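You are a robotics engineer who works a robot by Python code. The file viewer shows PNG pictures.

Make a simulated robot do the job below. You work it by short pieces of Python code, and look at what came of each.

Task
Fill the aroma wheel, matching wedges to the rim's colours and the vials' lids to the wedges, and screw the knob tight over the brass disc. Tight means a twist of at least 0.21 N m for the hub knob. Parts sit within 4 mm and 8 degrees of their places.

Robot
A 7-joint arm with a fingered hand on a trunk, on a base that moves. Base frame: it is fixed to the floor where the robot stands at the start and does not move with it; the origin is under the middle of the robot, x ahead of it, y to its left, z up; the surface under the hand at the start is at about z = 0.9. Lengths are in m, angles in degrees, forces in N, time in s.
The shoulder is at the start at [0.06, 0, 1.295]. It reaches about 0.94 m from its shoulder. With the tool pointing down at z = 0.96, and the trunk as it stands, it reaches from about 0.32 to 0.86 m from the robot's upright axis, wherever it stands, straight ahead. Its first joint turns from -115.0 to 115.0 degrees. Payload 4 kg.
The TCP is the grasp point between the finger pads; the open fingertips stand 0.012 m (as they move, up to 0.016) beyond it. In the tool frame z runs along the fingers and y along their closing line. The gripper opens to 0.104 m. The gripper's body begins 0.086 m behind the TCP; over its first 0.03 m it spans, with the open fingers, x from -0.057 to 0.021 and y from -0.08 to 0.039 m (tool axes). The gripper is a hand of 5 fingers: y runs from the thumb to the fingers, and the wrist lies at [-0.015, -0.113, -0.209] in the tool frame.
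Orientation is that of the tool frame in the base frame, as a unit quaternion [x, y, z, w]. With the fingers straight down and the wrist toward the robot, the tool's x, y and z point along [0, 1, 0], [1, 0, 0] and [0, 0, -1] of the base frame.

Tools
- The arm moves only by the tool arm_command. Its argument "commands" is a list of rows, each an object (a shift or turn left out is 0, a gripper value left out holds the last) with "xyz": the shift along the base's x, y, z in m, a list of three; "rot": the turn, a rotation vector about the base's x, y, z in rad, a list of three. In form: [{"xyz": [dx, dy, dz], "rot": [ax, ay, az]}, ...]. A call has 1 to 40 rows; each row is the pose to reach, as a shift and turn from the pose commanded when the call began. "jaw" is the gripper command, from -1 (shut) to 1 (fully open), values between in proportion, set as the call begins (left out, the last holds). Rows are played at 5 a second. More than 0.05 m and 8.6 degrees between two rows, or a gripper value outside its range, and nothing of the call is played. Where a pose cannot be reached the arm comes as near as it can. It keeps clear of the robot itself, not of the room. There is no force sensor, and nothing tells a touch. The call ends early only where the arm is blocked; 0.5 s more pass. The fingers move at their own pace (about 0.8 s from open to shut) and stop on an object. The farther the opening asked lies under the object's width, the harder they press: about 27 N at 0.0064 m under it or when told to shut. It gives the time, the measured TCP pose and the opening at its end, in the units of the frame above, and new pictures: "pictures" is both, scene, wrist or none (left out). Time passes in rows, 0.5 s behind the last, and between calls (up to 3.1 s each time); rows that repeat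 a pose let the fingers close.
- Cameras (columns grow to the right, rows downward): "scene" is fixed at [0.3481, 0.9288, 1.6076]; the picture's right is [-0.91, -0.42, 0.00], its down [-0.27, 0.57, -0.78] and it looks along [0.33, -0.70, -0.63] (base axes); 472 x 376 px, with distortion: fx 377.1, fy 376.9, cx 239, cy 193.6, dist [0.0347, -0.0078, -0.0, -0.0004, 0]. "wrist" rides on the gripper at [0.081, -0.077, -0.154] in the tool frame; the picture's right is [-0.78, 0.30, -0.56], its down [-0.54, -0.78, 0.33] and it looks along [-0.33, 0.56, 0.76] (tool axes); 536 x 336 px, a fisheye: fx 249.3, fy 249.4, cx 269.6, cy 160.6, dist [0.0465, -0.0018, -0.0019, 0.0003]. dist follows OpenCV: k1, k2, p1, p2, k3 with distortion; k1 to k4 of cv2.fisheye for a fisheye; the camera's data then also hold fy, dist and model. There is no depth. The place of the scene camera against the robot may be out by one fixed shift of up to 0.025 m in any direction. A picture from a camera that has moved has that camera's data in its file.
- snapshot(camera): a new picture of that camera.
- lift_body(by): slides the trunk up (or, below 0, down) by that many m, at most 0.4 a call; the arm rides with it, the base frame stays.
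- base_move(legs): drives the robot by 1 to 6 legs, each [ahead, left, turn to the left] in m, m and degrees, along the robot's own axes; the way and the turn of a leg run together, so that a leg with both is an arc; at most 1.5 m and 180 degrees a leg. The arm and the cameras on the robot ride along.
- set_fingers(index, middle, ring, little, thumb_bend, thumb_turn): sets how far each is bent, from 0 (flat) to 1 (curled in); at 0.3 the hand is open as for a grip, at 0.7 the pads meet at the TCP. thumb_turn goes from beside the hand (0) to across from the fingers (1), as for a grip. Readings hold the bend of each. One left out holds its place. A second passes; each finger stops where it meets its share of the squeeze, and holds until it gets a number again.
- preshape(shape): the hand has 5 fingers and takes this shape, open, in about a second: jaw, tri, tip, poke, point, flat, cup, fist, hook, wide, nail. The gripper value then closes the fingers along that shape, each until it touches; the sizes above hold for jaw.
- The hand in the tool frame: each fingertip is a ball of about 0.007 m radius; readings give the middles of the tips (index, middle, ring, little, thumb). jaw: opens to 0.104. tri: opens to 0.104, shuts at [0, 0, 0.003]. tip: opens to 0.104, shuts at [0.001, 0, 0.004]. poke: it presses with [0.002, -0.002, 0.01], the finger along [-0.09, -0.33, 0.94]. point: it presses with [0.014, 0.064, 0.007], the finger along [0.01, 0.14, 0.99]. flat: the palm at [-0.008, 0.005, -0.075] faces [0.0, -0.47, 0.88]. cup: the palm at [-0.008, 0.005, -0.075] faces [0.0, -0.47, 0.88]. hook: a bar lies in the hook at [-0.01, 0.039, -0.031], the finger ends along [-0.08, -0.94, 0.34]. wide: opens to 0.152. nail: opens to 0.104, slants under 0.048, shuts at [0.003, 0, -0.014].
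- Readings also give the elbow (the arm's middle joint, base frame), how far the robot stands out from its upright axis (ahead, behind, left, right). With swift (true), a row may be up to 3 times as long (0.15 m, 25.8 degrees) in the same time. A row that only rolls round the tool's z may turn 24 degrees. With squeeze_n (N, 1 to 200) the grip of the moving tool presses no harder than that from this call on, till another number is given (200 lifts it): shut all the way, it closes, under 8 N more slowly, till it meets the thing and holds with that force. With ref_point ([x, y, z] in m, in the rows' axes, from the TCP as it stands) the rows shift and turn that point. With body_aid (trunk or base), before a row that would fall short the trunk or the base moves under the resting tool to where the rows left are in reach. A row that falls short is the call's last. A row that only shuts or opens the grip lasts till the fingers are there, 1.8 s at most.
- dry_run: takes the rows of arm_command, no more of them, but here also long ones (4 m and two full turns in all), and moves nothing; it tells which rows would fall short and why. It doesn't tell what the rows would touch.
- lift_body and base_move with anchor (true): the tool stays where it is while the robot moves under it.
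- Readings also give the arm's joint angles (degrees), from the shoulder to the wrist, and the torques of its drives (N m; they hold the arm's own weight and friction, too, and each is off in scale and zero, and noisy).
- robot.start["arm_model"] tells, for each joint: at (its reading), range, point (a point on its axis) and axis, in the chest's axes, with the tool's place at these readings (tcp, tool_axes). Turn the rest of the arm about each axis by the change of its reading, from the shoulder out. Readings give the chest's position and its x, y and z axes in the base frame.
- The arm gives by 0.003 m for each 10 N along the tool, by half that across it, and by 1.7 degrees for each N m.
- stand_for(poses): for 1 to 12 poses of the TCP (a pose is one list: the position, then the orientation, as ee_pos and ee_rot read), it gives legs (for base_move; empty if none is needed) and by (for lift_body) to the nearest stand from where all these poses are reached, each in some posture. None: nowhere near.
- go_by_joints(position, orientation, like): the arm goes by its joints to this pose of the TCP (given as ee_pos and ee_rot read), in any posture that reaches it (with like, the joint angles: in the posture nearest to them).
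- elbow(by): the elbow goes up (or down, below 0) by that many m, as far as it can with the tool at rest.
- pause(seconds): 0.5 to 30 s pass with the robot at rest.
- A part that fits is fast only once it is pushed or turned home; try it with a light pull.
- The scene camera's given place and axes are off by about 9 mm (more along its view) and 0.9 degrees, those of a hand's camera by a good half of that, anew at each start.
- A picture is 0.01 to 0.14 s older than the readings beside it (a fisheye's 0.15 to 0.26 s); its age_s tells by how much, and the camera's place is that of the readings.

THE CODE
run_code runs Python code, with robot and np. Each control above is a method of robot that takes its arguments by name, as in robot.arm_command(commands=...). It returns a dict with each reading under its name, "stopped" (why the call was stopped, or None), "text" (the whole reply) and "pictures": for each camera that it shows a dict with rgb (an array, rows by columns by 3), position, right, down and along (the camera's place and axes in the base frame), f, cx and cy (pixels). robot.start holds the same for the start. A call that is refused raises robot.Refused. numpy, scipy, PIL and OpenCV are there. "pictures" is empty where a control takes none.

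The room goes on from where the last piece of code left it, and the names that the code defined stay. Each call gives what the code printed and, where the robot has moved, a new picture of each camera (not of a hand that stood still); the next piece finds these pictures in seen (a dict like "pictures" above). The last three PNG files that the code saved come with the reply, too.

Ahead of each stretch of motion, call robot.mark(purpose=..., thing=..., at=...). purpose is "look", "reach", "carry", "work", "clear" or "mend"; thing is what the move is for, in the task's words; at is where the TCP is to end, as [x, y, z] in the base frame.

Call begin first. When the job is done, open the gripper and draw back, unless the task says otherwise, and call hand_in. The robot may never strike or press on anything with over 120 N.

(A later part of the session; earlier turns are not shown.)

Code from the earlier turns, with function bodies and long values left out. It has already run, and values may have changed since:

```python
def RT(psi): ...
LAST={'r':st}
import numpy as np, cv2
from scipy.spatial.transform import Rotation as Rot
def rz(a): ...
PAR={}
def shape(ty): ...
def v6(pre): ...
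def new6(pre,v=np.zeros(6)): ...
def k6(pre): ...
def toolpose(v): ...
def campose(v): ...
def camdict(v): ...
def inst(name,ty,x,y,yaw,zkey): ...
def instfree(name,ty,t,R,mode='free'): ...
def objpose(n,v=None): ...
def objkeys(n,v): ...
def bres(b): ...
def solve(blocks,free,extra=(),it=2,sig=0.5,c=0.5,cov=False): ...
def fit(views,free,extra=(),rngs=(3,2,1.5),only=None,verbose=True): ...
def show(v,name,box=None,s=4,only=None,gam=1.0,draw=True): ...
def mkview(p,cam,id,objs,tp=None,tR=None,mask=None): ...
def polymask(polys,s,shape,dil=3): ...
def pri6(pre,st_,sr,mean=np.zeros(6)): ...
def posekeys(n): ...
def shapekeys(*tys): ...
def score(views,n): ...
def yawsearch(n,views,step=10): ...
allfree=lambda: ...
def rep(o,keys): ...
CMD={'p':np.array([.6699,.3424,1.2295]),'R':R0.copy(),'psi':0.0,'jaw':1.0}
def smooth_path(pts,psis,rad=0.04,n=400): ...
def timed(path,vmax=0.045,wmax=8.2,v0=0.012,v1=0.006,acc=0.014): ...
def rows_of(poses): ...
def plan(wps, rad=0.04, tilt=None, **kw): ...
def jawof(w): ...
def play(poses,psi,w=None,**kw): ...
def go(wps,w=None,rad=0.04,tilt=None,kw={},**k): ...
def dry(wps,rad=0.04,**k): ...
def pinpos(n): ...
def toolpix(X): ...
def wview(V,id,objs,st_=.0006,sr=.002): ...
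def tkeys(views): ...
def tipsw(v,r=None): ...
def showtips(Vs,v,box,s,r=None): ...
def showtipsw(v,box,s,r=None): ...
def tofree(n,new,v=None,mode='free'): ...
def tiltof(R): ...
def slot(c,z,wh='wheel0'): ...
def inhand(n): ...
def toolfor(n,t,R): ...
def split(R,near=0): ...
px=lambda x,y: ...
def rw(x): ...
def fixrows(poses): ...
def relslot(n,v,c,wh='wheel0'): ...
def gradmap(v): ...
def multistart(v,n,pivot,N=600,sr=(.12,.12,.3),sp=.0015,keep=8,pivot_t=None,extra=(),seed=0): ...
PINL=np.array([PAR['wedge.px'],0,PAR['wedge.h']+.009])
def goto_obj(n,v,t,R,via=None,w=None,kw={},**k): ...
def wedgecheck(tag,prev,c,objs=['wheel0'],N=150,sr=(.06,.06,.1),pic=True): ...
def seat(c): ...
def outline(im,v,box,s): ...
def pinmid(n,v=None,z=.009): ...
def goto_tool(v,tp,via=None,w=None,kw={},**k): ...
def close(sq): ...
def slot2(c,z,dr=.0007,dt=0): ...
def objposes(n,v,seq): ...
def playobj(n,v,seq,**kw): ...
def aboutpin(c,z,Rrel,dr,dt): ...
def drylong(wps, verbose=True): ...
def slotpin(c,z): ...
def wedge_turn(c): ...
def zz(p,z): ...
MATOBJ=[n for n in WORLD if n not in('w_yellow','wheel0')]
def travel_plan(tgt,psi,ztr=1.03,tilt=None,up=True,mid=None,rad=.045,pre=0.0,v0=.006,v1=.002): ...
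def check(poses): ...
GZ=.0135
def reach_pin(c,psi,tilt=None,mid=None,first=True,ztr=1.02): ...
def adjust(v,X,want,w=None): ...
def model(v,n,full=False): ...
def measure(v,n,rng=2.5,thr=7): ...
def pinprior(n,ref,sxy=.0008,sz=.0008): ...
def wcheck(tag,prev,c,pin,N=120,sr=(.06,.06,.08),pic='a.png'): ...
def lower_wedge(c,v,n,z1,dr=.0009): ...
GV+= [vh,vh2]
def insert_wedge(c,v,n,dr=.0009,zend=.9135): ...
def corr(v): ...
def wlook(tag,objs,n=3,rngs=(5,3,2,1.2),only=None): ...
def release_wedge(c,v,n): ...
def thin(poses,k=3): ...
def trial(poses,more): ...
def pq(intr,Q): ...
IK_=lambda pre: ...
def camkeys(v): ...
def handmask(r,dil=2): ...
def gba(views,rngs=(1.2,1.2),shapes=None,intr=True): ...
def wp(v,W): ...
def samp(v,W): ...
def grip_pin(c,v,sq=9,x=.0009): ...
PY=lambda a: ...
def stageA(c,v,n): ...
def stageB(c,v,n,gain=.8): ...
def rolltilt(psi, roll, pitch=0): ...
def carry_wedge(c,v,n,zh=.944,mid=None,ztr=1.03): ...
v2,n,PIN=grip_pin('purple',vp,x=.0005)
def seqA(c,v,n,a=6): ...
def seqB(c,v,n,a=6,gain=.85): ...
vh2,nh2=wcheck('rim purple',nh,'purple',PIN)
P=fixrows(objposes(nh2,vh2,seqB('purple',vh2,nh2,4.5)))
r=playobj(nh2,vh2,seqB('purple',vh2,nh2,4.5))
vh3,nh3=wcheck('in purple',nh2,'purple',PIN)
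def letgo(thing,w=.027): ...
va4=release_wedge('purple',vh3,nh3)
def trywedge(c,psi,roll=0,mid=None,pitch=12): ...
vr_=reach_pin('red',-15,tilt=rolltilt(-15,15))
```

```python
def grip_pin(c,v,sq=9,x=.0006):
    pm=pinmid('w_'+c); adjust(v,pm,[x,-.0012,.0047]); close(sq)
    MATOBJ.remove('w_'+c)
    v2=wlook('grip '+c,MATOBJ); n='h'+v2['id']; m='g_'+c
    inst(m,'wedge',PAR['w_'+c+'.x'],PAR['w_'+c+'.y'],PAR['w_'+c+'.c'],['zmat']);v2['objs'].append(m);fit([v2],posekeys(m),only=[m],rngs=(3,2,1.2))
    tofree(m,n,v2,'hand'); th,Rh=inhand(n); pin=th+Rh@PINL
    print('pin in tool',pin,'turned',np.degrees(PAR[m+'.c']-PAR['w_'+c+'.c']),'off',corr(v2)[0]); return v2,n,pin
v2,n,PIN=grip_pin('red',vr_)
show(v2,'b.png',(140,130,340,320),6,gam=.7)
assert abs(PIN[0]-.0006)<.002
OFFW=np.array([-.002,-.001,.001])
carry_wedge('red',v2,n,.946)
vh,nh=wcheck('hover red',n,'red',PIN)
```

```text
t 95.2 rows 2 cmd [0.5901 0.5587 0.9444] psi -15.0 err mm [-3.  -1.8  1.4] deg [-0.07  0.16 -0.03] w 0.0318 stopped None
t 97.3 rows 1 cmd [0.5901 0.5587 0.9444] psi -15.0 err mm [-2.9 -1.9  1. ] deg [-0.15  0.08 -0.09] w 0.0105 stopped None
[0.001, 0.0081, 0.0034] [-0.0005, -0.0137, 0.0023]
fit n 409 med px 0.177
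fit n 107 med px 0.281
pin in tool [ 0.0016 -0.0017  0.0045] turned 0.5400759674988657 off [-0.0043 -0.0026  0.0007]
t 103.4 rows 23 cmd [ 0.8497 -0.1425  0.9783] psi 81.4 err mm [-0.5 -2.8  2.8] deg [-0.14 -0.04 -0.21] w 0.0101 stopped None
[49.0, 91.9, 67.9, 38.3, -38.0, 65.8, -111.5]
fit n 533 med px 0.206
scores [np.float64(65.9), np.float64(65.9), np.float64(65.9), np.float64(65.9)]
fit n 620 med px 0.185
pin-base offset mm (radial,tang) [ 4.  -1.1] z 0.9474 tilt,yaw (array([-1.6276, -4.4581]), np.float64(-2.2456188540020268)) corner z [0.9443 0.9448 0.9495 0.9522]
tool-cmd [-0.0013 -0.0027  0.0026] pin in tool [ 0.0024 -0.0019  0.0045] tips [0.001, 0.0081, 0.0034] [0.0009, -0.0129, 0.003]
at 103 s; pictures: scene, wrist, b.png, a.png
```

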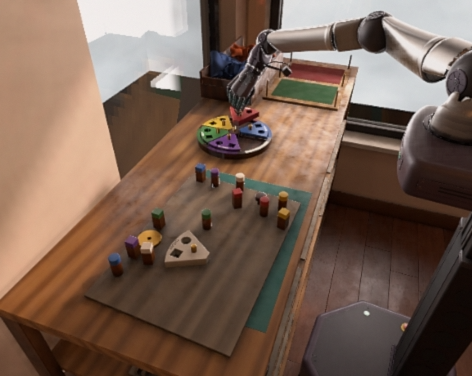

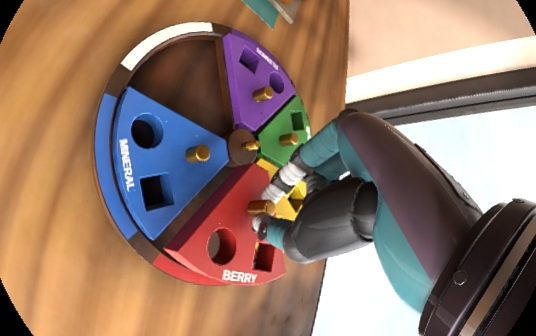

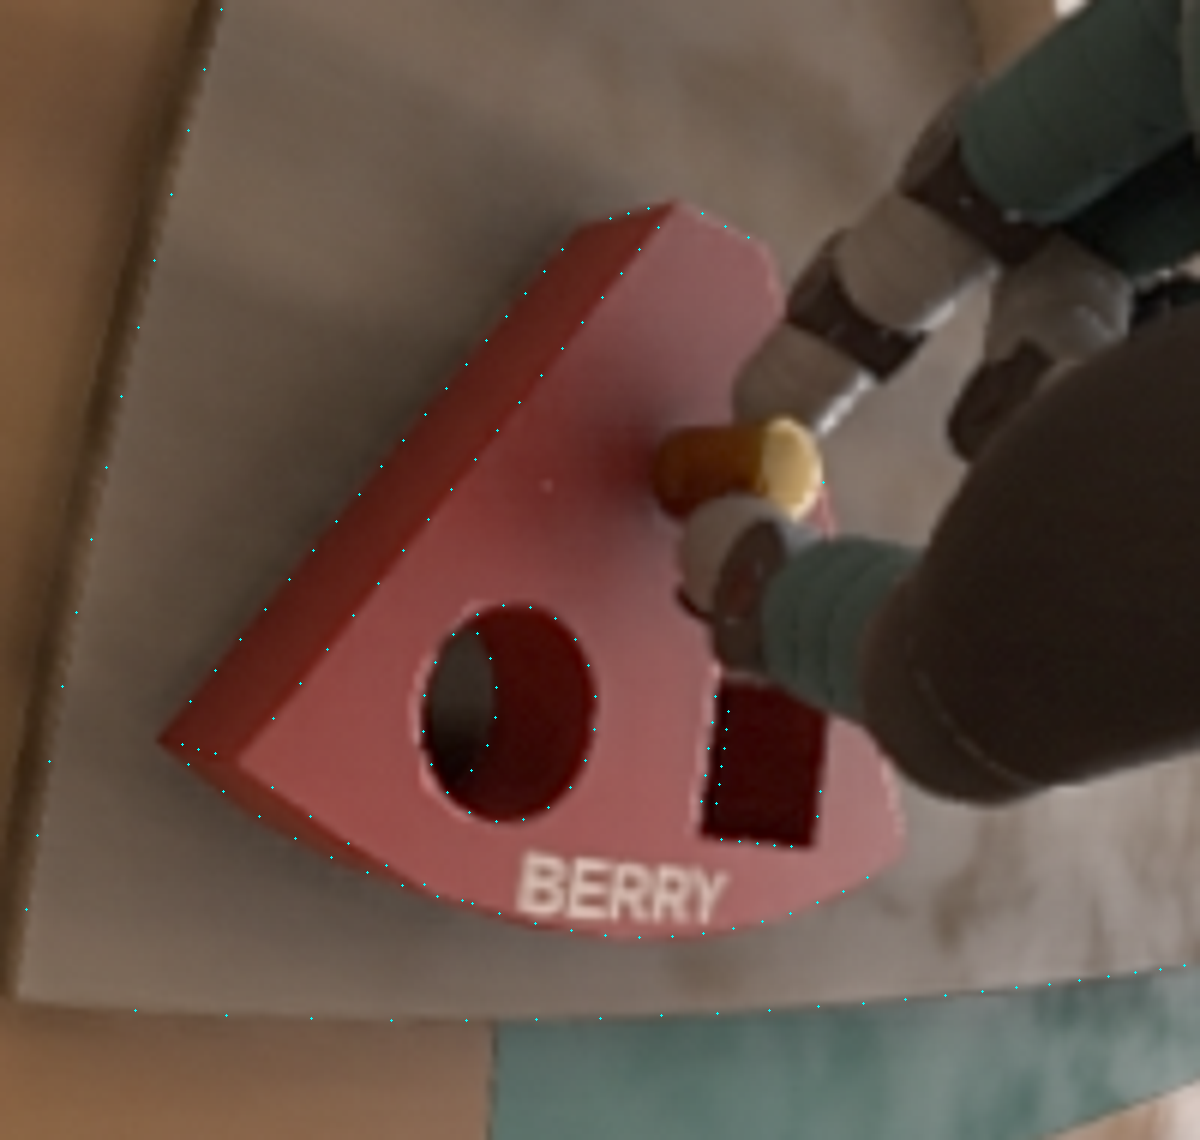

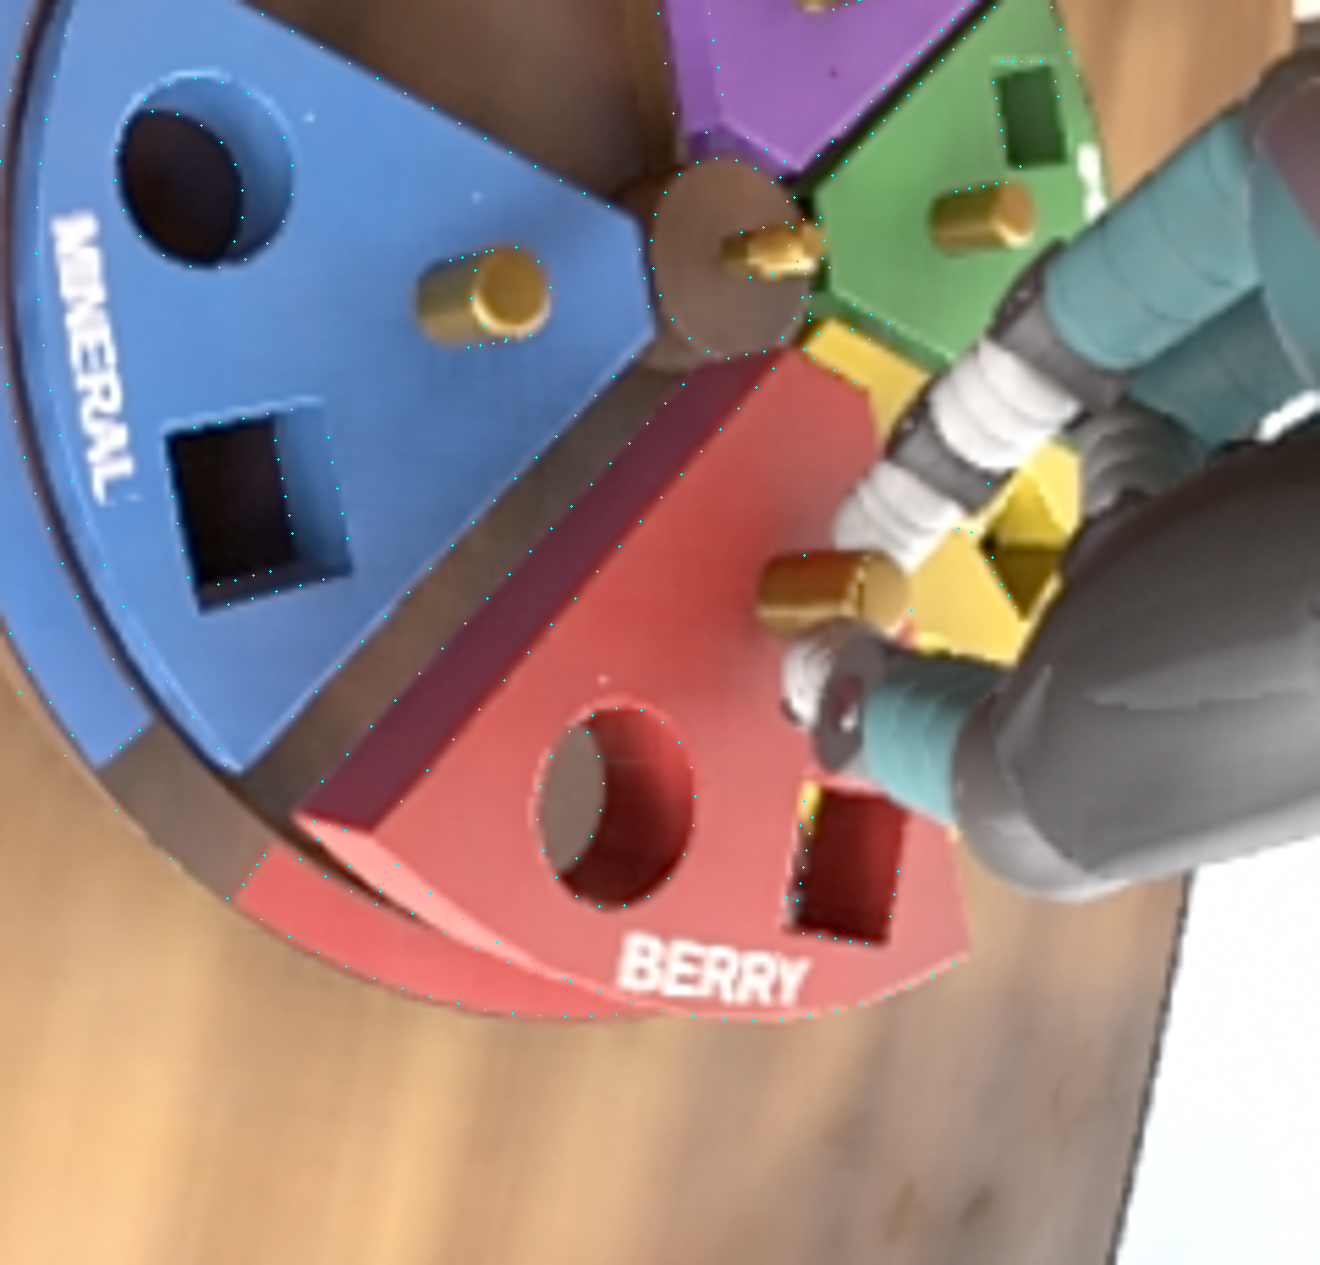

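```python
GV.append(vh)
assert check(fixrows(objposes(nh,vh,seqA('red',vh,nh,6)+seqB('red',vh,nh,6))))
playobj(nh,vh,seqA('red',vh,nh,6));print(LAST['r']['joint angles'])
vh2,nh2=wcheck('rim red',nh,'red',PIN)
```

```text
t 104.7 rows 3 cmd [ 0.8496 -0.1405  0.9633] psi 83.5 err mm [-0.8 -2.   0.9] deg [-0.13 -0.12 -0.24] w 0.0101 stopped None
[49.4, 92.9, 67.5, 39.9, -38.8, 63.3, -114.2]
fit n 508 med px 0.216
scores [np.float64(62.2), np.float64(62.2), np.float64(62.2), np.float64(62.2)]
fit n 596 med px 0.195
pin-base offset mm (radial,tang) [2.5 0.4] z 0.9314 tilt,yaw (array([-0.2786, -6.4636]), np.float64(-0.6215584432170141)) corner z [0.9274 0.9274 0.9362 0.9366]
tool-cmd [-0.0009 -0.002   0.0018] pin in tool [ 0.0025 -0.0018  0.0048] tips [0.001, 0.0081, 0.0034] [0.0009, -0.0129, 0.003]
at 105 s; pictures: scene, wrist, a.png
```

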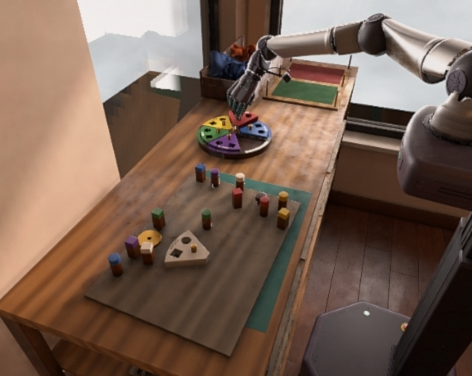

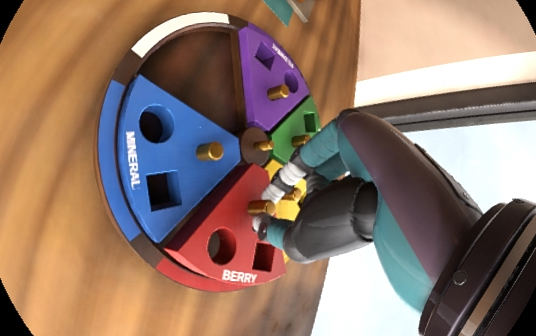

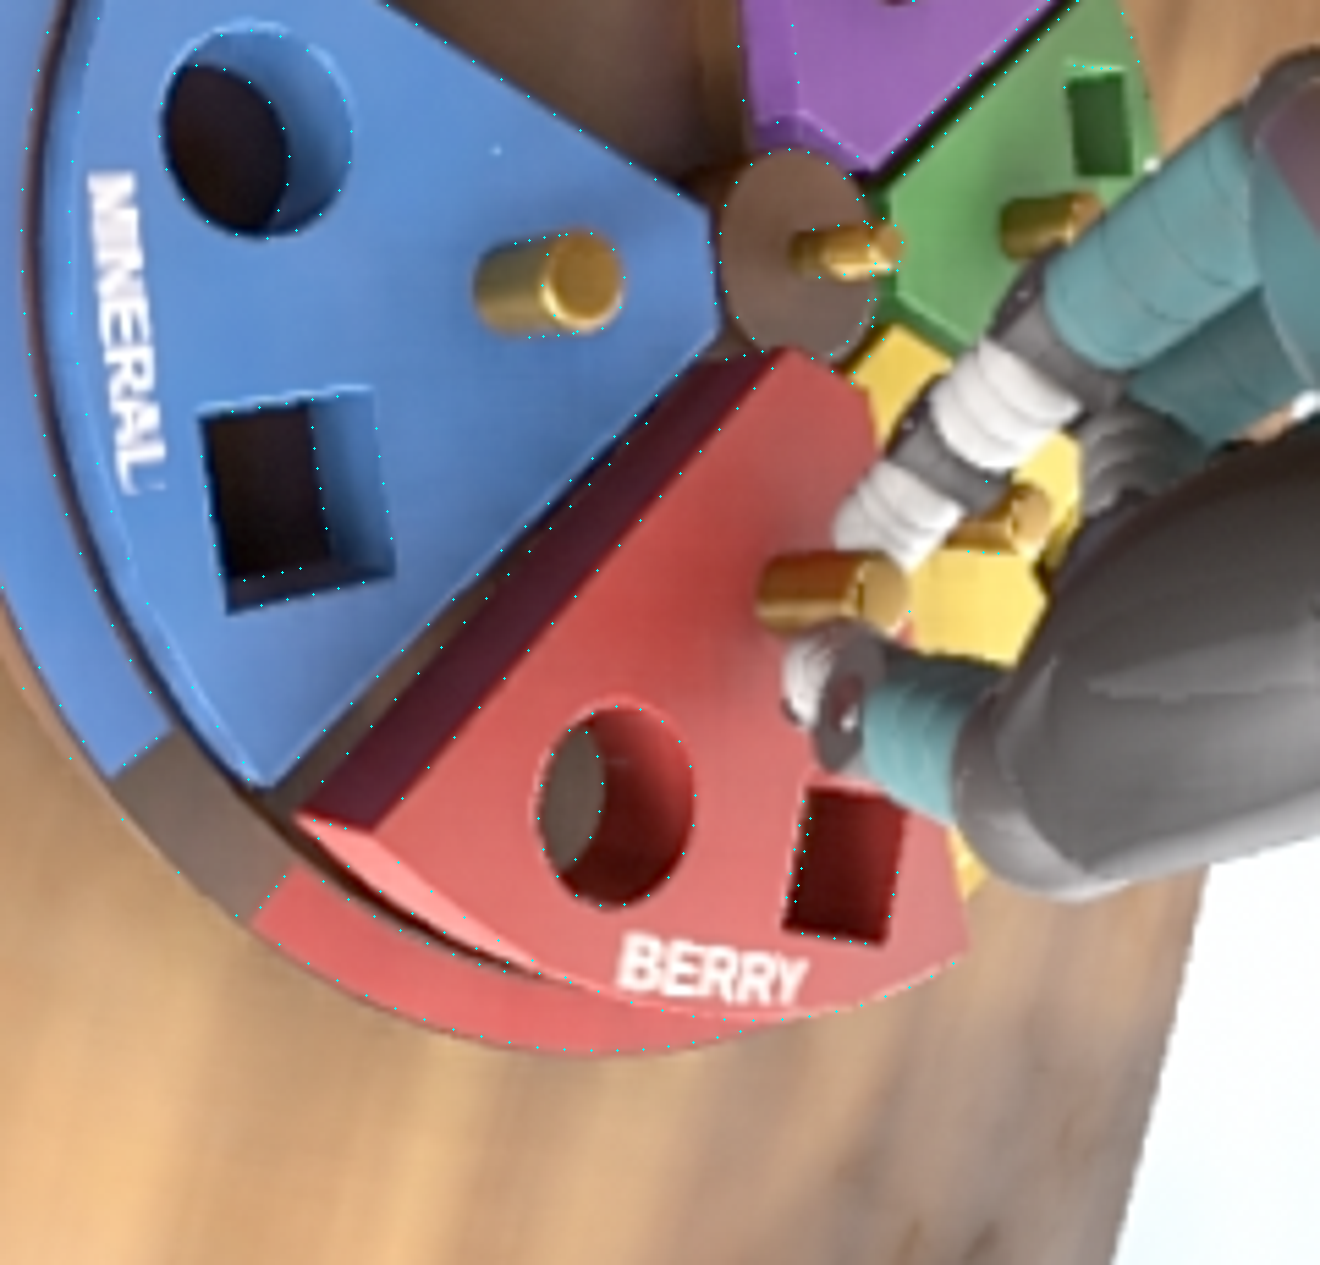

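```python
def seqB(c,v,n,a=6,gain=.9):
    t,R=objpose(n,v); ts,Rs=slot(c,0); yaw=np.radians(tiltof(Rs.T@R)[1])*(1-gain)
    return [aboutpin(c,z+(6-a)*.0004*f,rz(yaw)@PY(a*f),dr,.0003) for z,f,dr in[(.9297,1,.0031),(.9258,1,.0028),(.9235,.92,.001),(.9203,.5,.0007),(.9168,.08,.0008),(.9150,0,.0009)]]
r=playobj(nh2,vh2,seqB('red',vh2,nh2,6));print(r['joint torques'])
vh3,nh3=wcheck('in red',nh2,'red',PIN)
```

```text
t 106.3 rows 6 cmd [ 0.8496 -0.1427  0.9473] psi 83.1 err mm [-2.6 -2.1  1.9] deg [-0.03  0.04 -0.16] w 0.0101 stopped None
[-0.67, -25.15, 3.99, -2.06, 0.64, 0.3, 0.01]
fit n 456 med px 0.192
scores [np.float64(58.9), np.float64(58.9), np.float64(58.9), np.float64(37.9)]
fit n 536 med px 0.177
pin-base offset mm (radial,tang) [ 0.1 -0.4] z 0.9156 tilt,yaw (array([ 0.3841, -0.2028]), np.float64(-0.08631848036949563)) corner z [0.9155 0.9154 0.9161 0.9154]
tool-cmd [-0.002  -0.0012  0.0022] pin in tool [ 0.0023 -0.0018  0.0046] tips [0.001, 0.0081, 0.0034] [0.0005, -0.0124, 0.003]
at 106 s; pictures: scene, wrist, a.png
```

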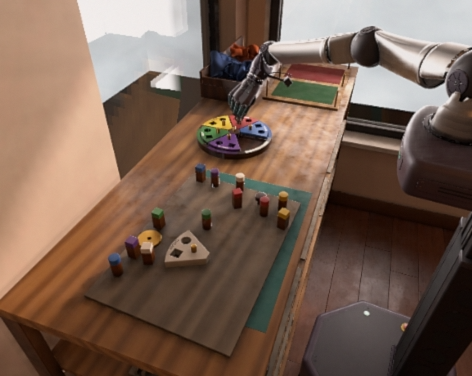

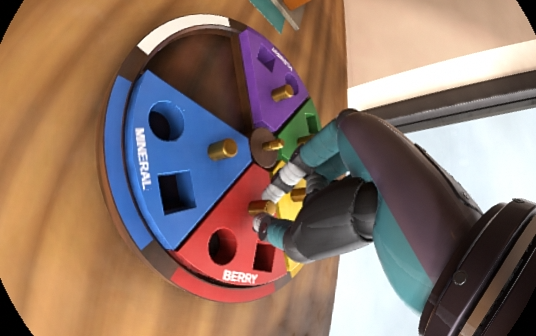

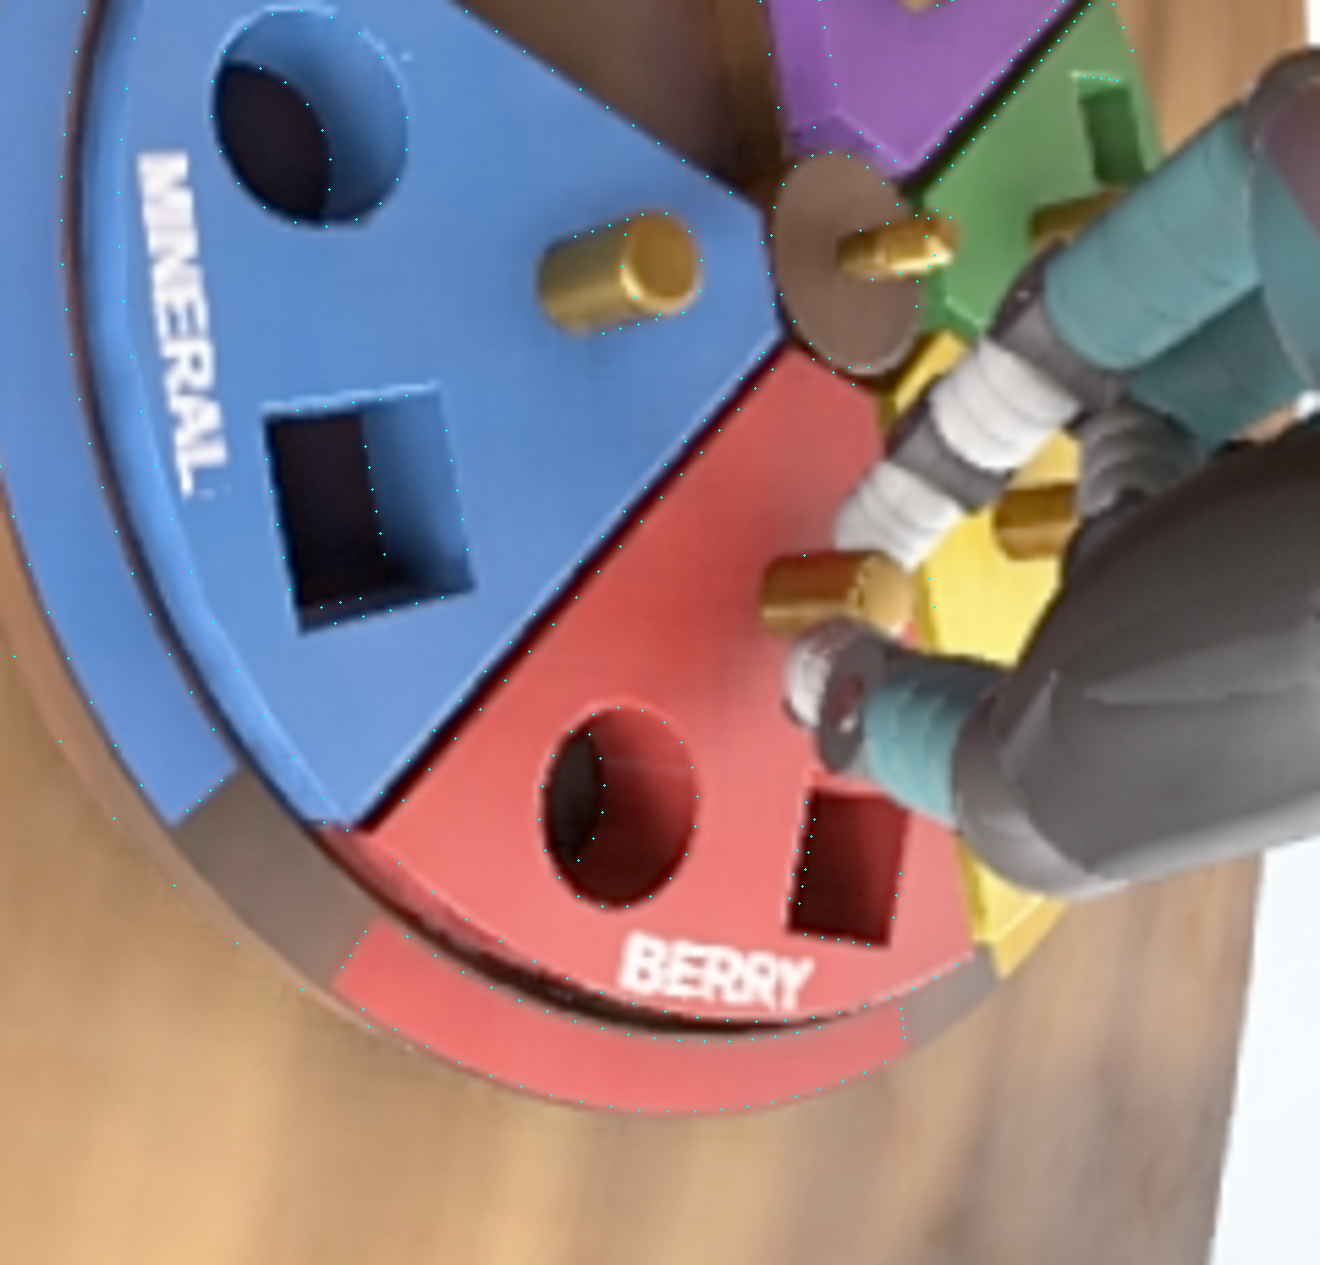

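```python
va5=release_wedge('red',vh3,nh3)
for a in [('white',-25,22),('white',-30,20),('white',-35,18),('white',-40,15),('white',-45,12),('white',150,0),('white',160,0),('white',172,0),('white',182,0),('white',170,10),('white',170,-10)]: trywedge(*a)
```

```text
t 107.8 rows 1 cmd [ 0.8496 -0.1427  0.9473] psi 83.1 err mm [-2.6 -1.6  0.9] deg [-0.13 -0.07 -0.29] w 0.0302 stopped None
fit n 469 med px 0.197
fit n 98 med px 0.152
pin-base offset mm (radial,tang) [ 0.2 -0.5] z 0.9157 tilt,yaw (array([ 0.3531, -0.1171]), np.float64(0.002419840885273313)) corner z [0.9156 0.9155 0.9161 0.9154]
fit n 98 med px 0.189
pin-base offset mm (radial,tang) [ 0.1 -0.7] z 0.9156 tilt,yaw (array([-0.,  0.]), np.float64(-0.030210885968950843)) corner z [0.9156 0.9156 0.9156 0.9156]
white -25 22 off-radial -27 20 21 would fall short: row 20 (row 20: joint 4 at its end (1 is at the shoulder); short by 0.007 m and 5.0 degrees; another posture of the arm reaches the last pose; with body_aid the robot looks for a pla
white -30 20 off-radial -32 20 21 would fall short: row 20 (row 20: joint 4 at its end (1 is at the shoulder); short by 0.005 m and 3.0 degrees; another posture of the arm reaches the last pose; with body_aid the robot looks for a pla
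white -35 18 off-radial -37 21 22 would fall short: row 21 (row 21: joint 4 at its end (1 is at the shoulder); short by 0.003 m and 2.0 degrees; another posture of the arm reaches the last pose; with body_aid the robot looks for a pla
white -40 15 off-radial -42 21 22 every row is in reach
white -45 12 off-radial -47 22 22 every row is in reach
white 150 0 off-radial -32 20 21 would fall short: row 15, 16, 17 (row 15: joint 6, 7 at its end (1 is at the shoulder); short by 0.062 m and 19.0 degrees; another posture of the arm reaches the last pose; with body_aid the robot loo
white 160 0 off-radial -22 20 21 would fall short: row 14, 15, 16 (row 14: joint 6, 7 at its end (1 is at the shoulder); short by 0.014 m and 4.0 degrees; another posture of the arm reaches the last pose; with body_aid the robot look
white 172 0 off-radial -10 20 21 would fall short: row 14, 15, 16 (row 14: joint 6, 7 at its end (1 is at the shoulder); short by 0.047 m and 14.0 degrees; another posture of the arm reaches the last pose; with body_aid the robot loo
white 182 0 off-radial 0 20 21 would fall short: row 14, 15 (row 14: joint 6, 7 at its end (1 is at the shoulder); short by 0.074 m and 22.0 degrees; another posture of the arm reaches the last pose; with body_aid the robot looks f
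white 170 10 off-radial -12 20 21 would fall short: row 12, 13, 14, 15, 16 (row 12: joint 6 at its end (1 is at the shoulder); short by 0.007 m and 3.0 degrees; another posture of the arm reaches the last pose; with body_aid the robot
white 170 -10 off-radial -12 20 21 would fall short: row 14, 15, 16 (row 14: joint 6, 7 at its end (1 is at the shoulder); short by 0.025 m and 8.0 degrees; another posture of the arm reaches the last pose; with body_aid the robot look
at 108 s; pictures: scene, wrist
```

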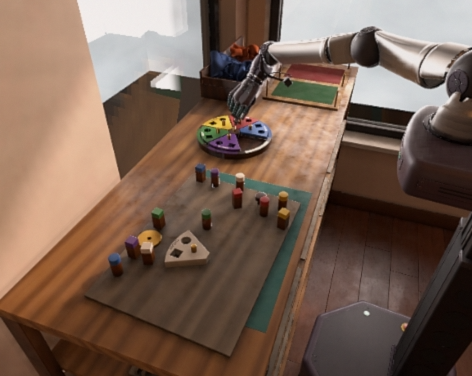

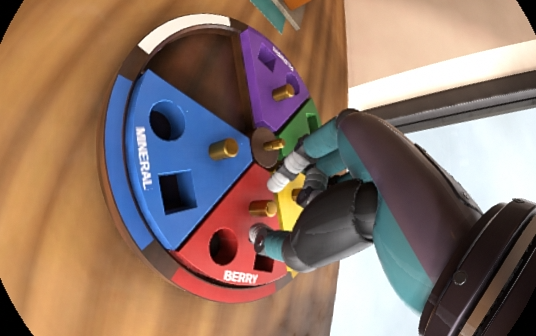

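```python
OFFM=np.array([-.0033,-.001,.0006])
assert trywedge('white',-37,18,pitch=11)
vw_=reach_pin('white',-37,tilt=rolltilt(-37,18));GV.append(vw_)
show(vw_,'b.png',(0,0,400,336),3.6,gam=.7)
```

```text
white -37 18 off-radial -39 21 22 every row is in reach
t 113.4 rows 21 cmd [0.6935 0.4446 0.9481] psi -37.0 err mm [-3.5 -1.9 -0.4] deg [-0.2   0.28 -0.2 ] w 0.0326 stopped None
[-75.2, 95.3, -70.9, 57.5, 40.9, 67.5, 64.7]
fit n 536 med px 0.254
off [-0.0042 -0.0031 -0.0001] pin in tool [ 0.0046 -0.0006  0.0067]
at 113 s; pictures: scene, wrist, b.png
```

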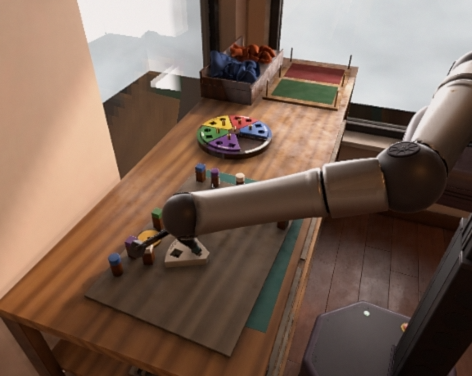

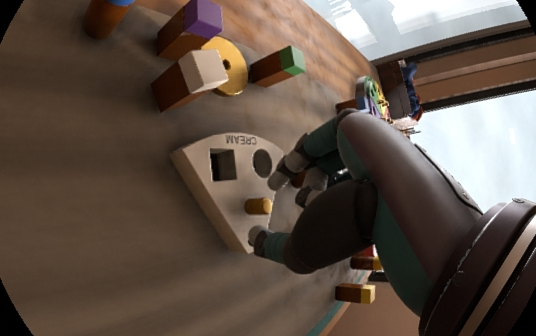

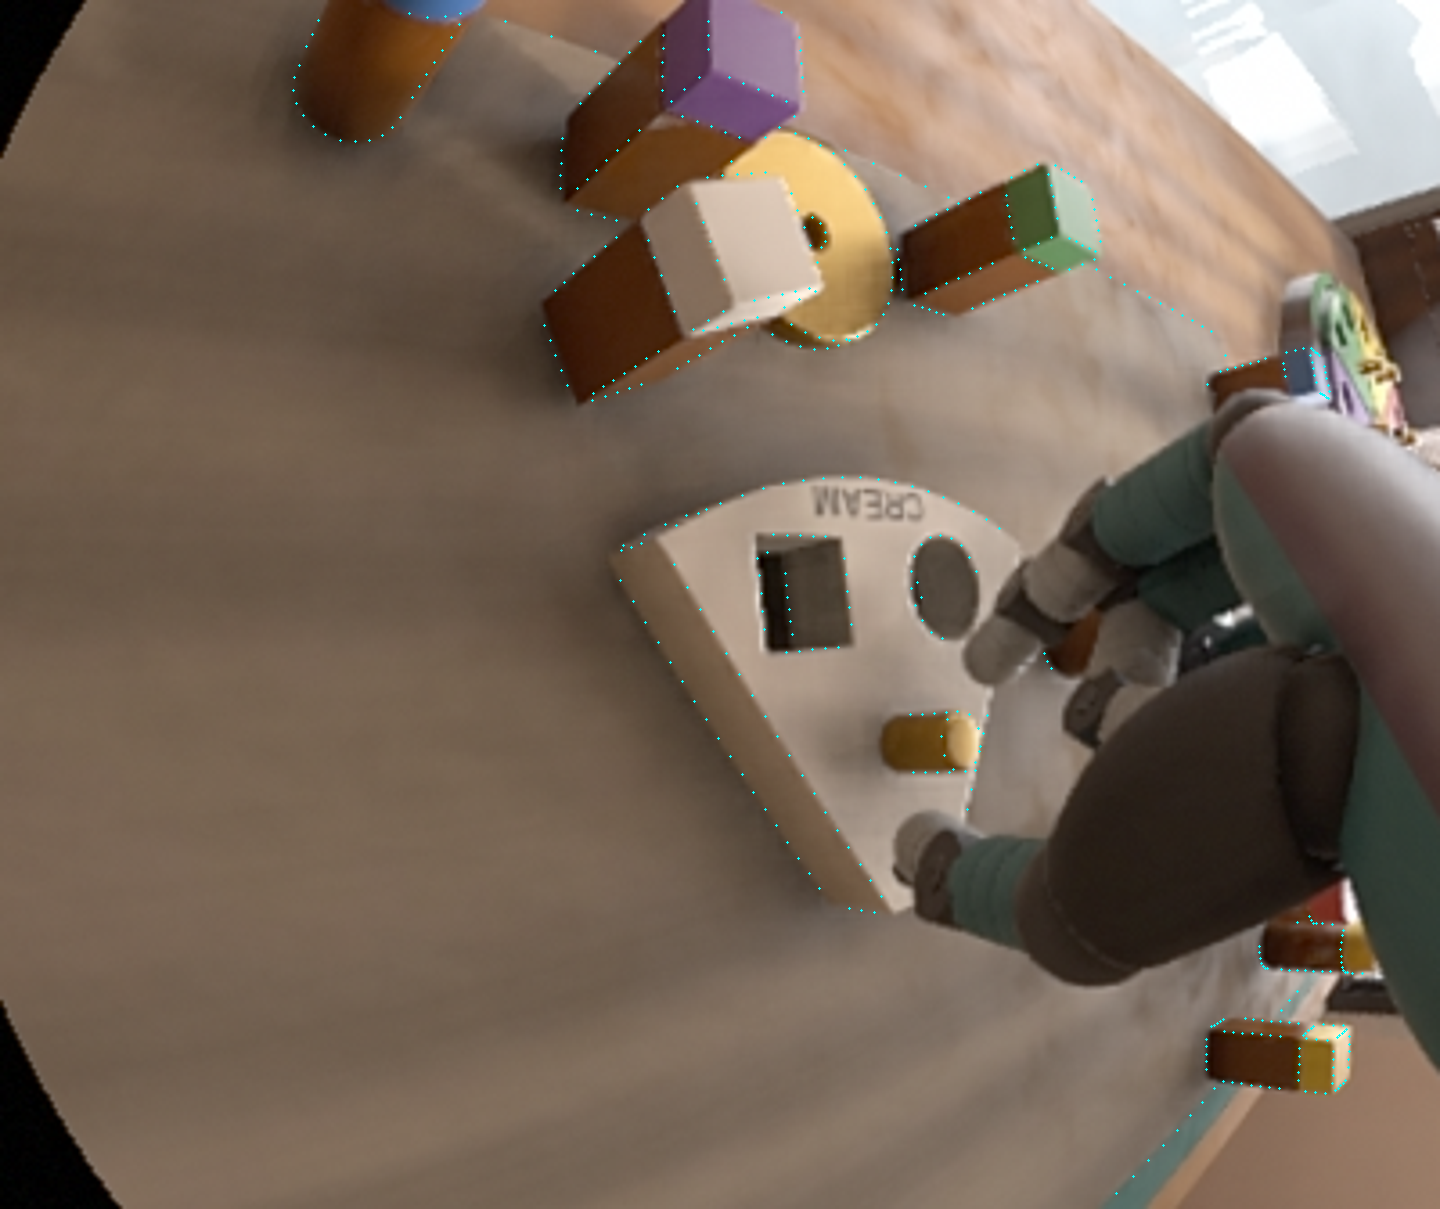

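```python
v2,n,PIN=grip_pin('white',vw_,sq=11,x=.0002)
robot.mark(purpose='carry',thing='white wedge',at=slotpin('white',.949).tolist())
t0_=Rot.from_matrix(CMD['R']@RT(CMD['psi']).T).as_rotvec()
go([(CMD['p']+[0,0,.075],CMD['psi'])],tilt=t0_,v0=.008,v1=.012,acc=.015)
v5w=wlook('lift white',MATOBJ);n5='wl'+v5w['id'];instfree(n5,'wedge',*inhand(n),'hand');v5w['objs'].append(n5)
multistart(v5w,n5,PINL,N=150,sr=(.1,.1,.08),keep=4,sp=.0007);fit([v5w],k6(n5),extra=[pinprior(n5,PIN)],only=[n5],rngs=(1.5,1.2))
print(tiltof(objpose(n5,v5w)[1]),v5w['r']['fingertips'][0],v5w['r']['fingertips'][4]);show(v5w,'a.png',(140,100,340,300),6,gam=.7)
```

```text
t 114.3 rows 2 cmd [0.6962 0.447  0.9448] psi -37.0 err mm [-2.8 -2.9  0.8] deg [-0.2   0.28 -0.2 ] w 0.0326 stopped None
t 116.3 rows 1 cmd [0.6962 0.447  0.9448] psi -37.0 err mm [-2.9 -2.9  0.8] deg [-0.2   0.28 -0.2 ] w 0.009 stopped None
[0.0008, 0.0095, 0.0047] [-0.0005, -0.0137, 0.003]
fit n 408 med px 0.264
fit n 109 med px 0.190
pin in tool [-0.0003 -0.002   0.0049] turned 0.8931487143666558 off [-0.0032 -0.0037  0.0001]
t 117.9 rows 5 cmd [0.6962 0.447  1.0198] psi -37.0 err mm [-2.9 -1.5  0.7] deg [-0.2   0.28 -0.2 ] w 0.009 stopped None
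fit n 447 med px 0.275
scores [np.float64(51.9), np.float64(51.9), np.float64(51.9), np.float64(51.9)]
fit n 103 med px 0.229
(array([0.998 , 4.7686]), np.float64(1.5897201709681885)) [0.0008, 0.0095, 0.0047] [0.0001, -0.013, 0.0019]
at 118 s; pictures: scene, wrist, a.png
```

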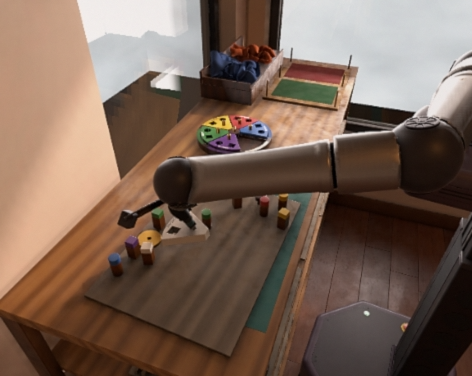

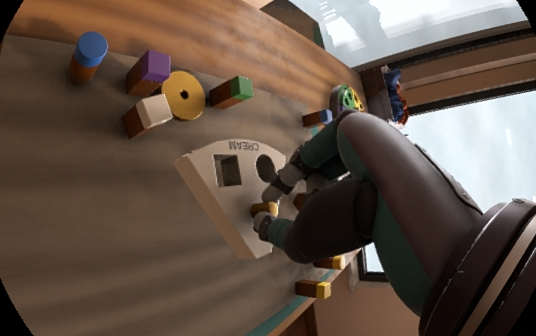

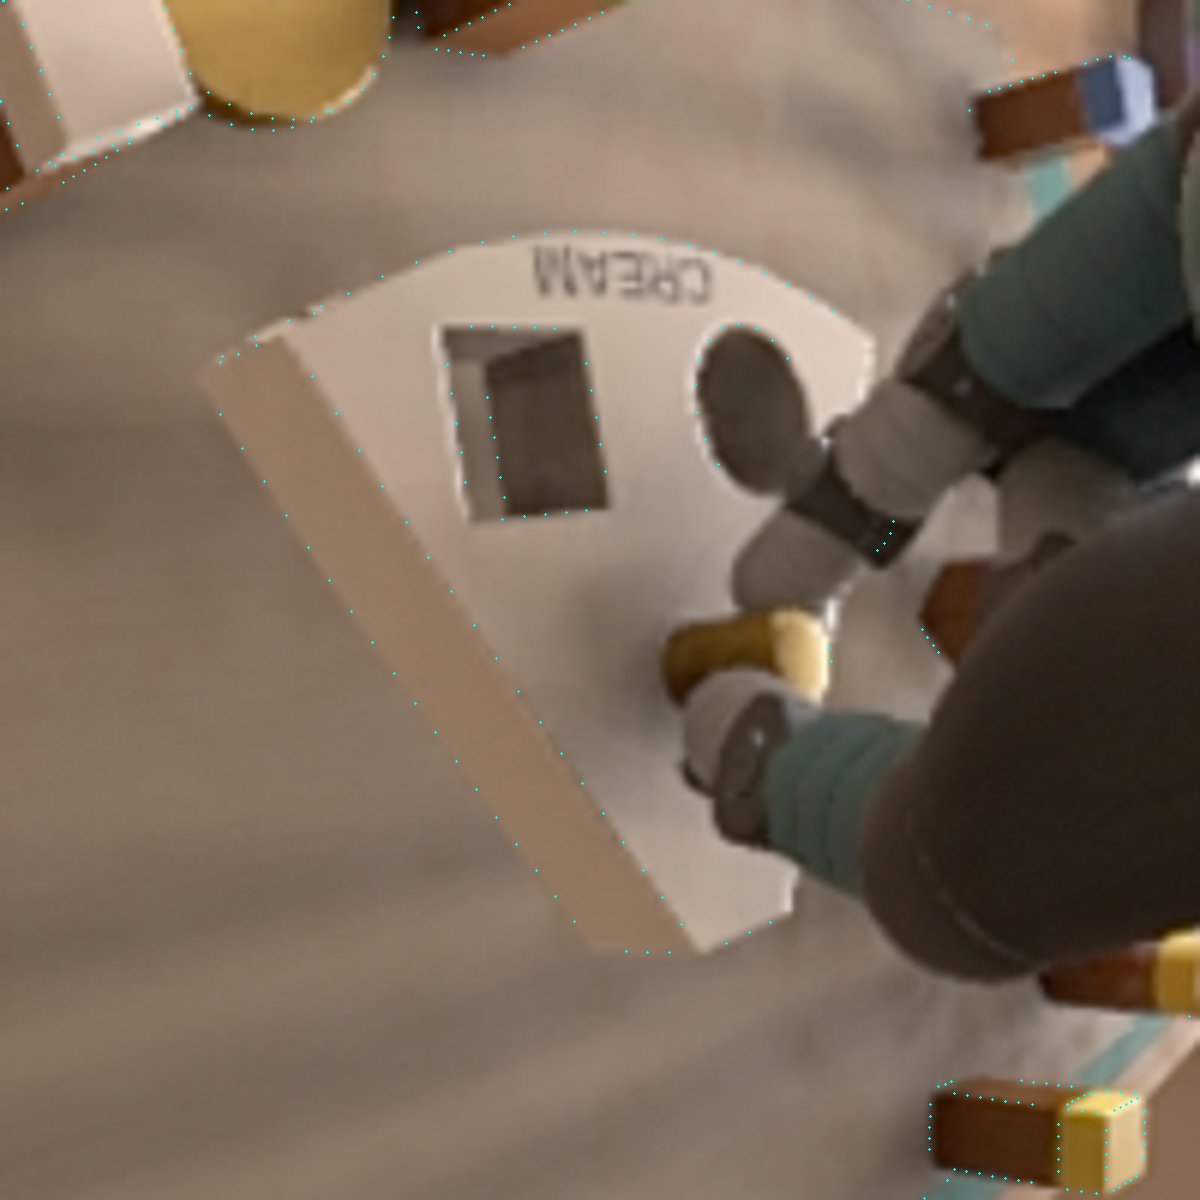

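```python
OFFW=np.array([-.0015,-.0015,.0015])
def carry_wedge(c,v,n,zh=.944,mid=None,ztr=1.03,a=6,up=True):
    tt,Rt=toolfor(n,*aboutpin(c,zh,PY(a),.003,0)); psi,tl=split(Rt,CMD['psi']+wedge_turn(c)[1])
    robot.mark(purpose='carry',thing=c+' wedge',at=slotpin(c,.949).tolist())
    poses=travel_plan(tt-OFFW,psi,ztr,tl,mid=mid,v0=.008 if up else .02,rad=.04,up=up); assert check(poses)
    r=play(poses,psi);print(r['joint angles'])
carry_wedge('white',v5w,n5,.948,mid=[(CMD['p']+[.005,-.04,.015],CMD['psi']+12)],ztr=1.03,a=2,up=False)
vh,nh=wcheck('hover white',n5,'white',PIN)
```

```text
t 123.9 rows 23 cmd [ 0.7884 -0.0651  0.98  ] psi 116.3 err mm [-1.2 -1.6  0.4] deg [ 0.03 -0.06 -0.35] w 0.0091 stopped None
[44.2, 97.8, 80.7, 32.1, -44.8, 96.5, -134.9]
fit n 430 med px 0.220
scores [np.float64(50.6), np.float64(50.5), np.float64(50.5), np.float64(50.5)]
fit n 496 med px 0.210
pin-base offset mm (radial,tang) [1.6 2.3] z 0.9481 tilt,yaw (array([2.7009, 0.1752]), np.float64(-0.4411530367734707)) corner z [0.9487 0.9478 0.9506 0.9454]
tool-cmd [-0.0015 -0.0006  0.0016] pin in tool [ 0.0004 -0.0033  0.0044] tips [0.0022, 0.0091, 0.0034] [0.0007, -0.0131, 0.0021]
at 124 s; pictures: scene, wrist, a.png
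```

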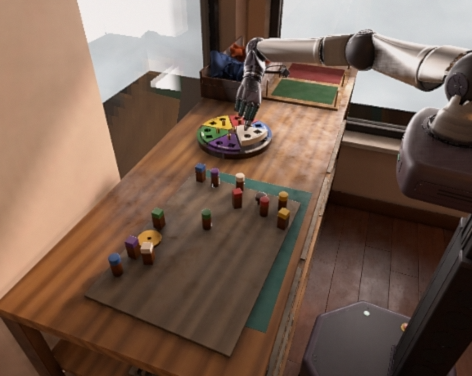

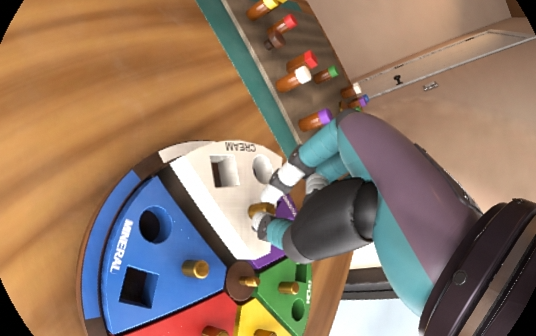

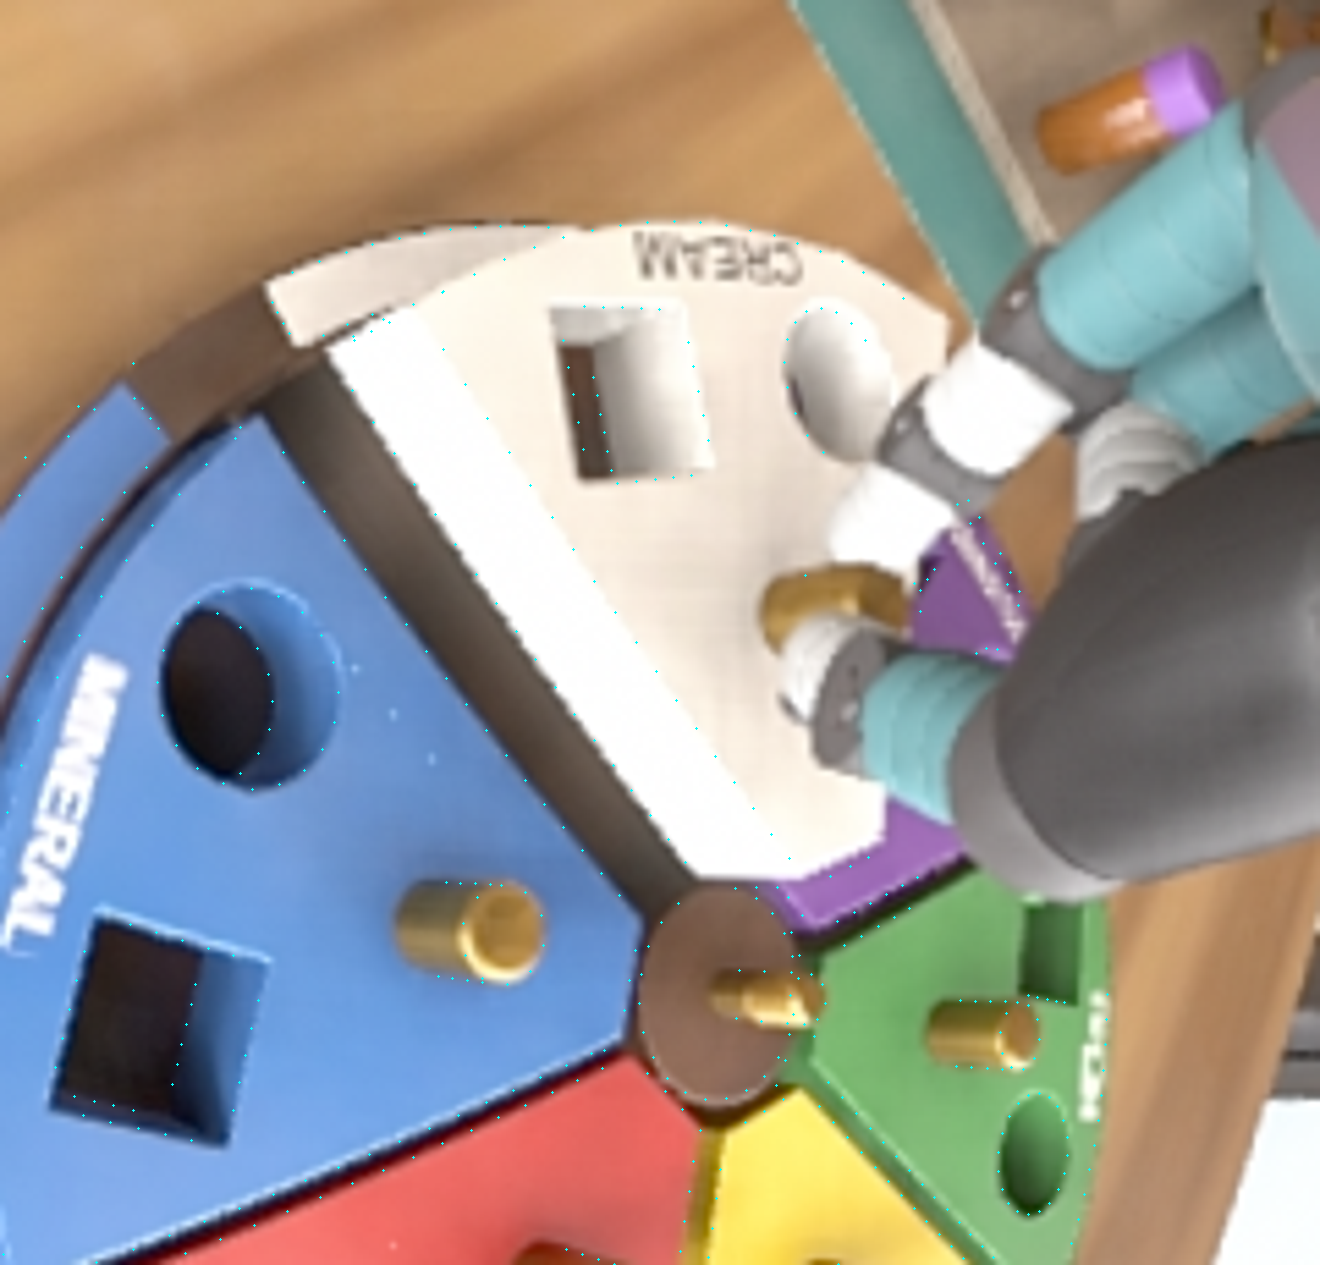

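```python
GV.append(vh)
for a in(5,4,3):
    ok=check(fixrows(objposes(nh,vh,seqA('white',vh,nh,a+.8)+seqB('white',vh,nh,a+.8))));print(a,ok)
    if ok: break
assert ok; AW=a
playobj(nh,vh,seqA('white',vh,nh,a));print(LAST['r']['joint angles'])
vh2,nh2=wcheck('rim white',nh,'white',PIN)
```

```text
9 would fall short: row 5, 6 (row 5: joint 4 at its end (1 is at the shoulder); short by 0.004 m and 0.0 degrees; another posture of the arm reaches the last pose; with body_aid the robot looks for a place from which the rows are in reach)
5 False
4 True
t 125.0 rows 3 cmd [ 0.7897 -0.0649  0.9645] psi 115.9 err mm [-1.7 -0.7 -0.2] deg [-0.07 -0.08 -0.24] w 0.0091 stopped None
[36.8, 101.0, 81.1, 15.9, -42.9, 104.5, -140.7]
fit n 375 med px 0.229
scores [np.float64(52.6), np.float64(52.5), np.float64(52.5), np.float64(52.5)]
fit n 448 med px 0.219
pin-base offset mm (radial,tang) [ 4.3 -2.3] z 0.9309 tilt,yaw (array([-2.923 , -3.8852]), np.float64(-0.4704147717628872)) corner z [0.928  0.9289 0.9311 0.9367]
tool-cmd [-0.0019 -0.      0.0015] pin in tool [ 0.0009 -0.0027  0.006 ] tips [0.0022, 0.0091, 0.0034] [0.0007, -0.0131, 0.0021]
at 125 s; pictures: scene, wrist, a.png
```

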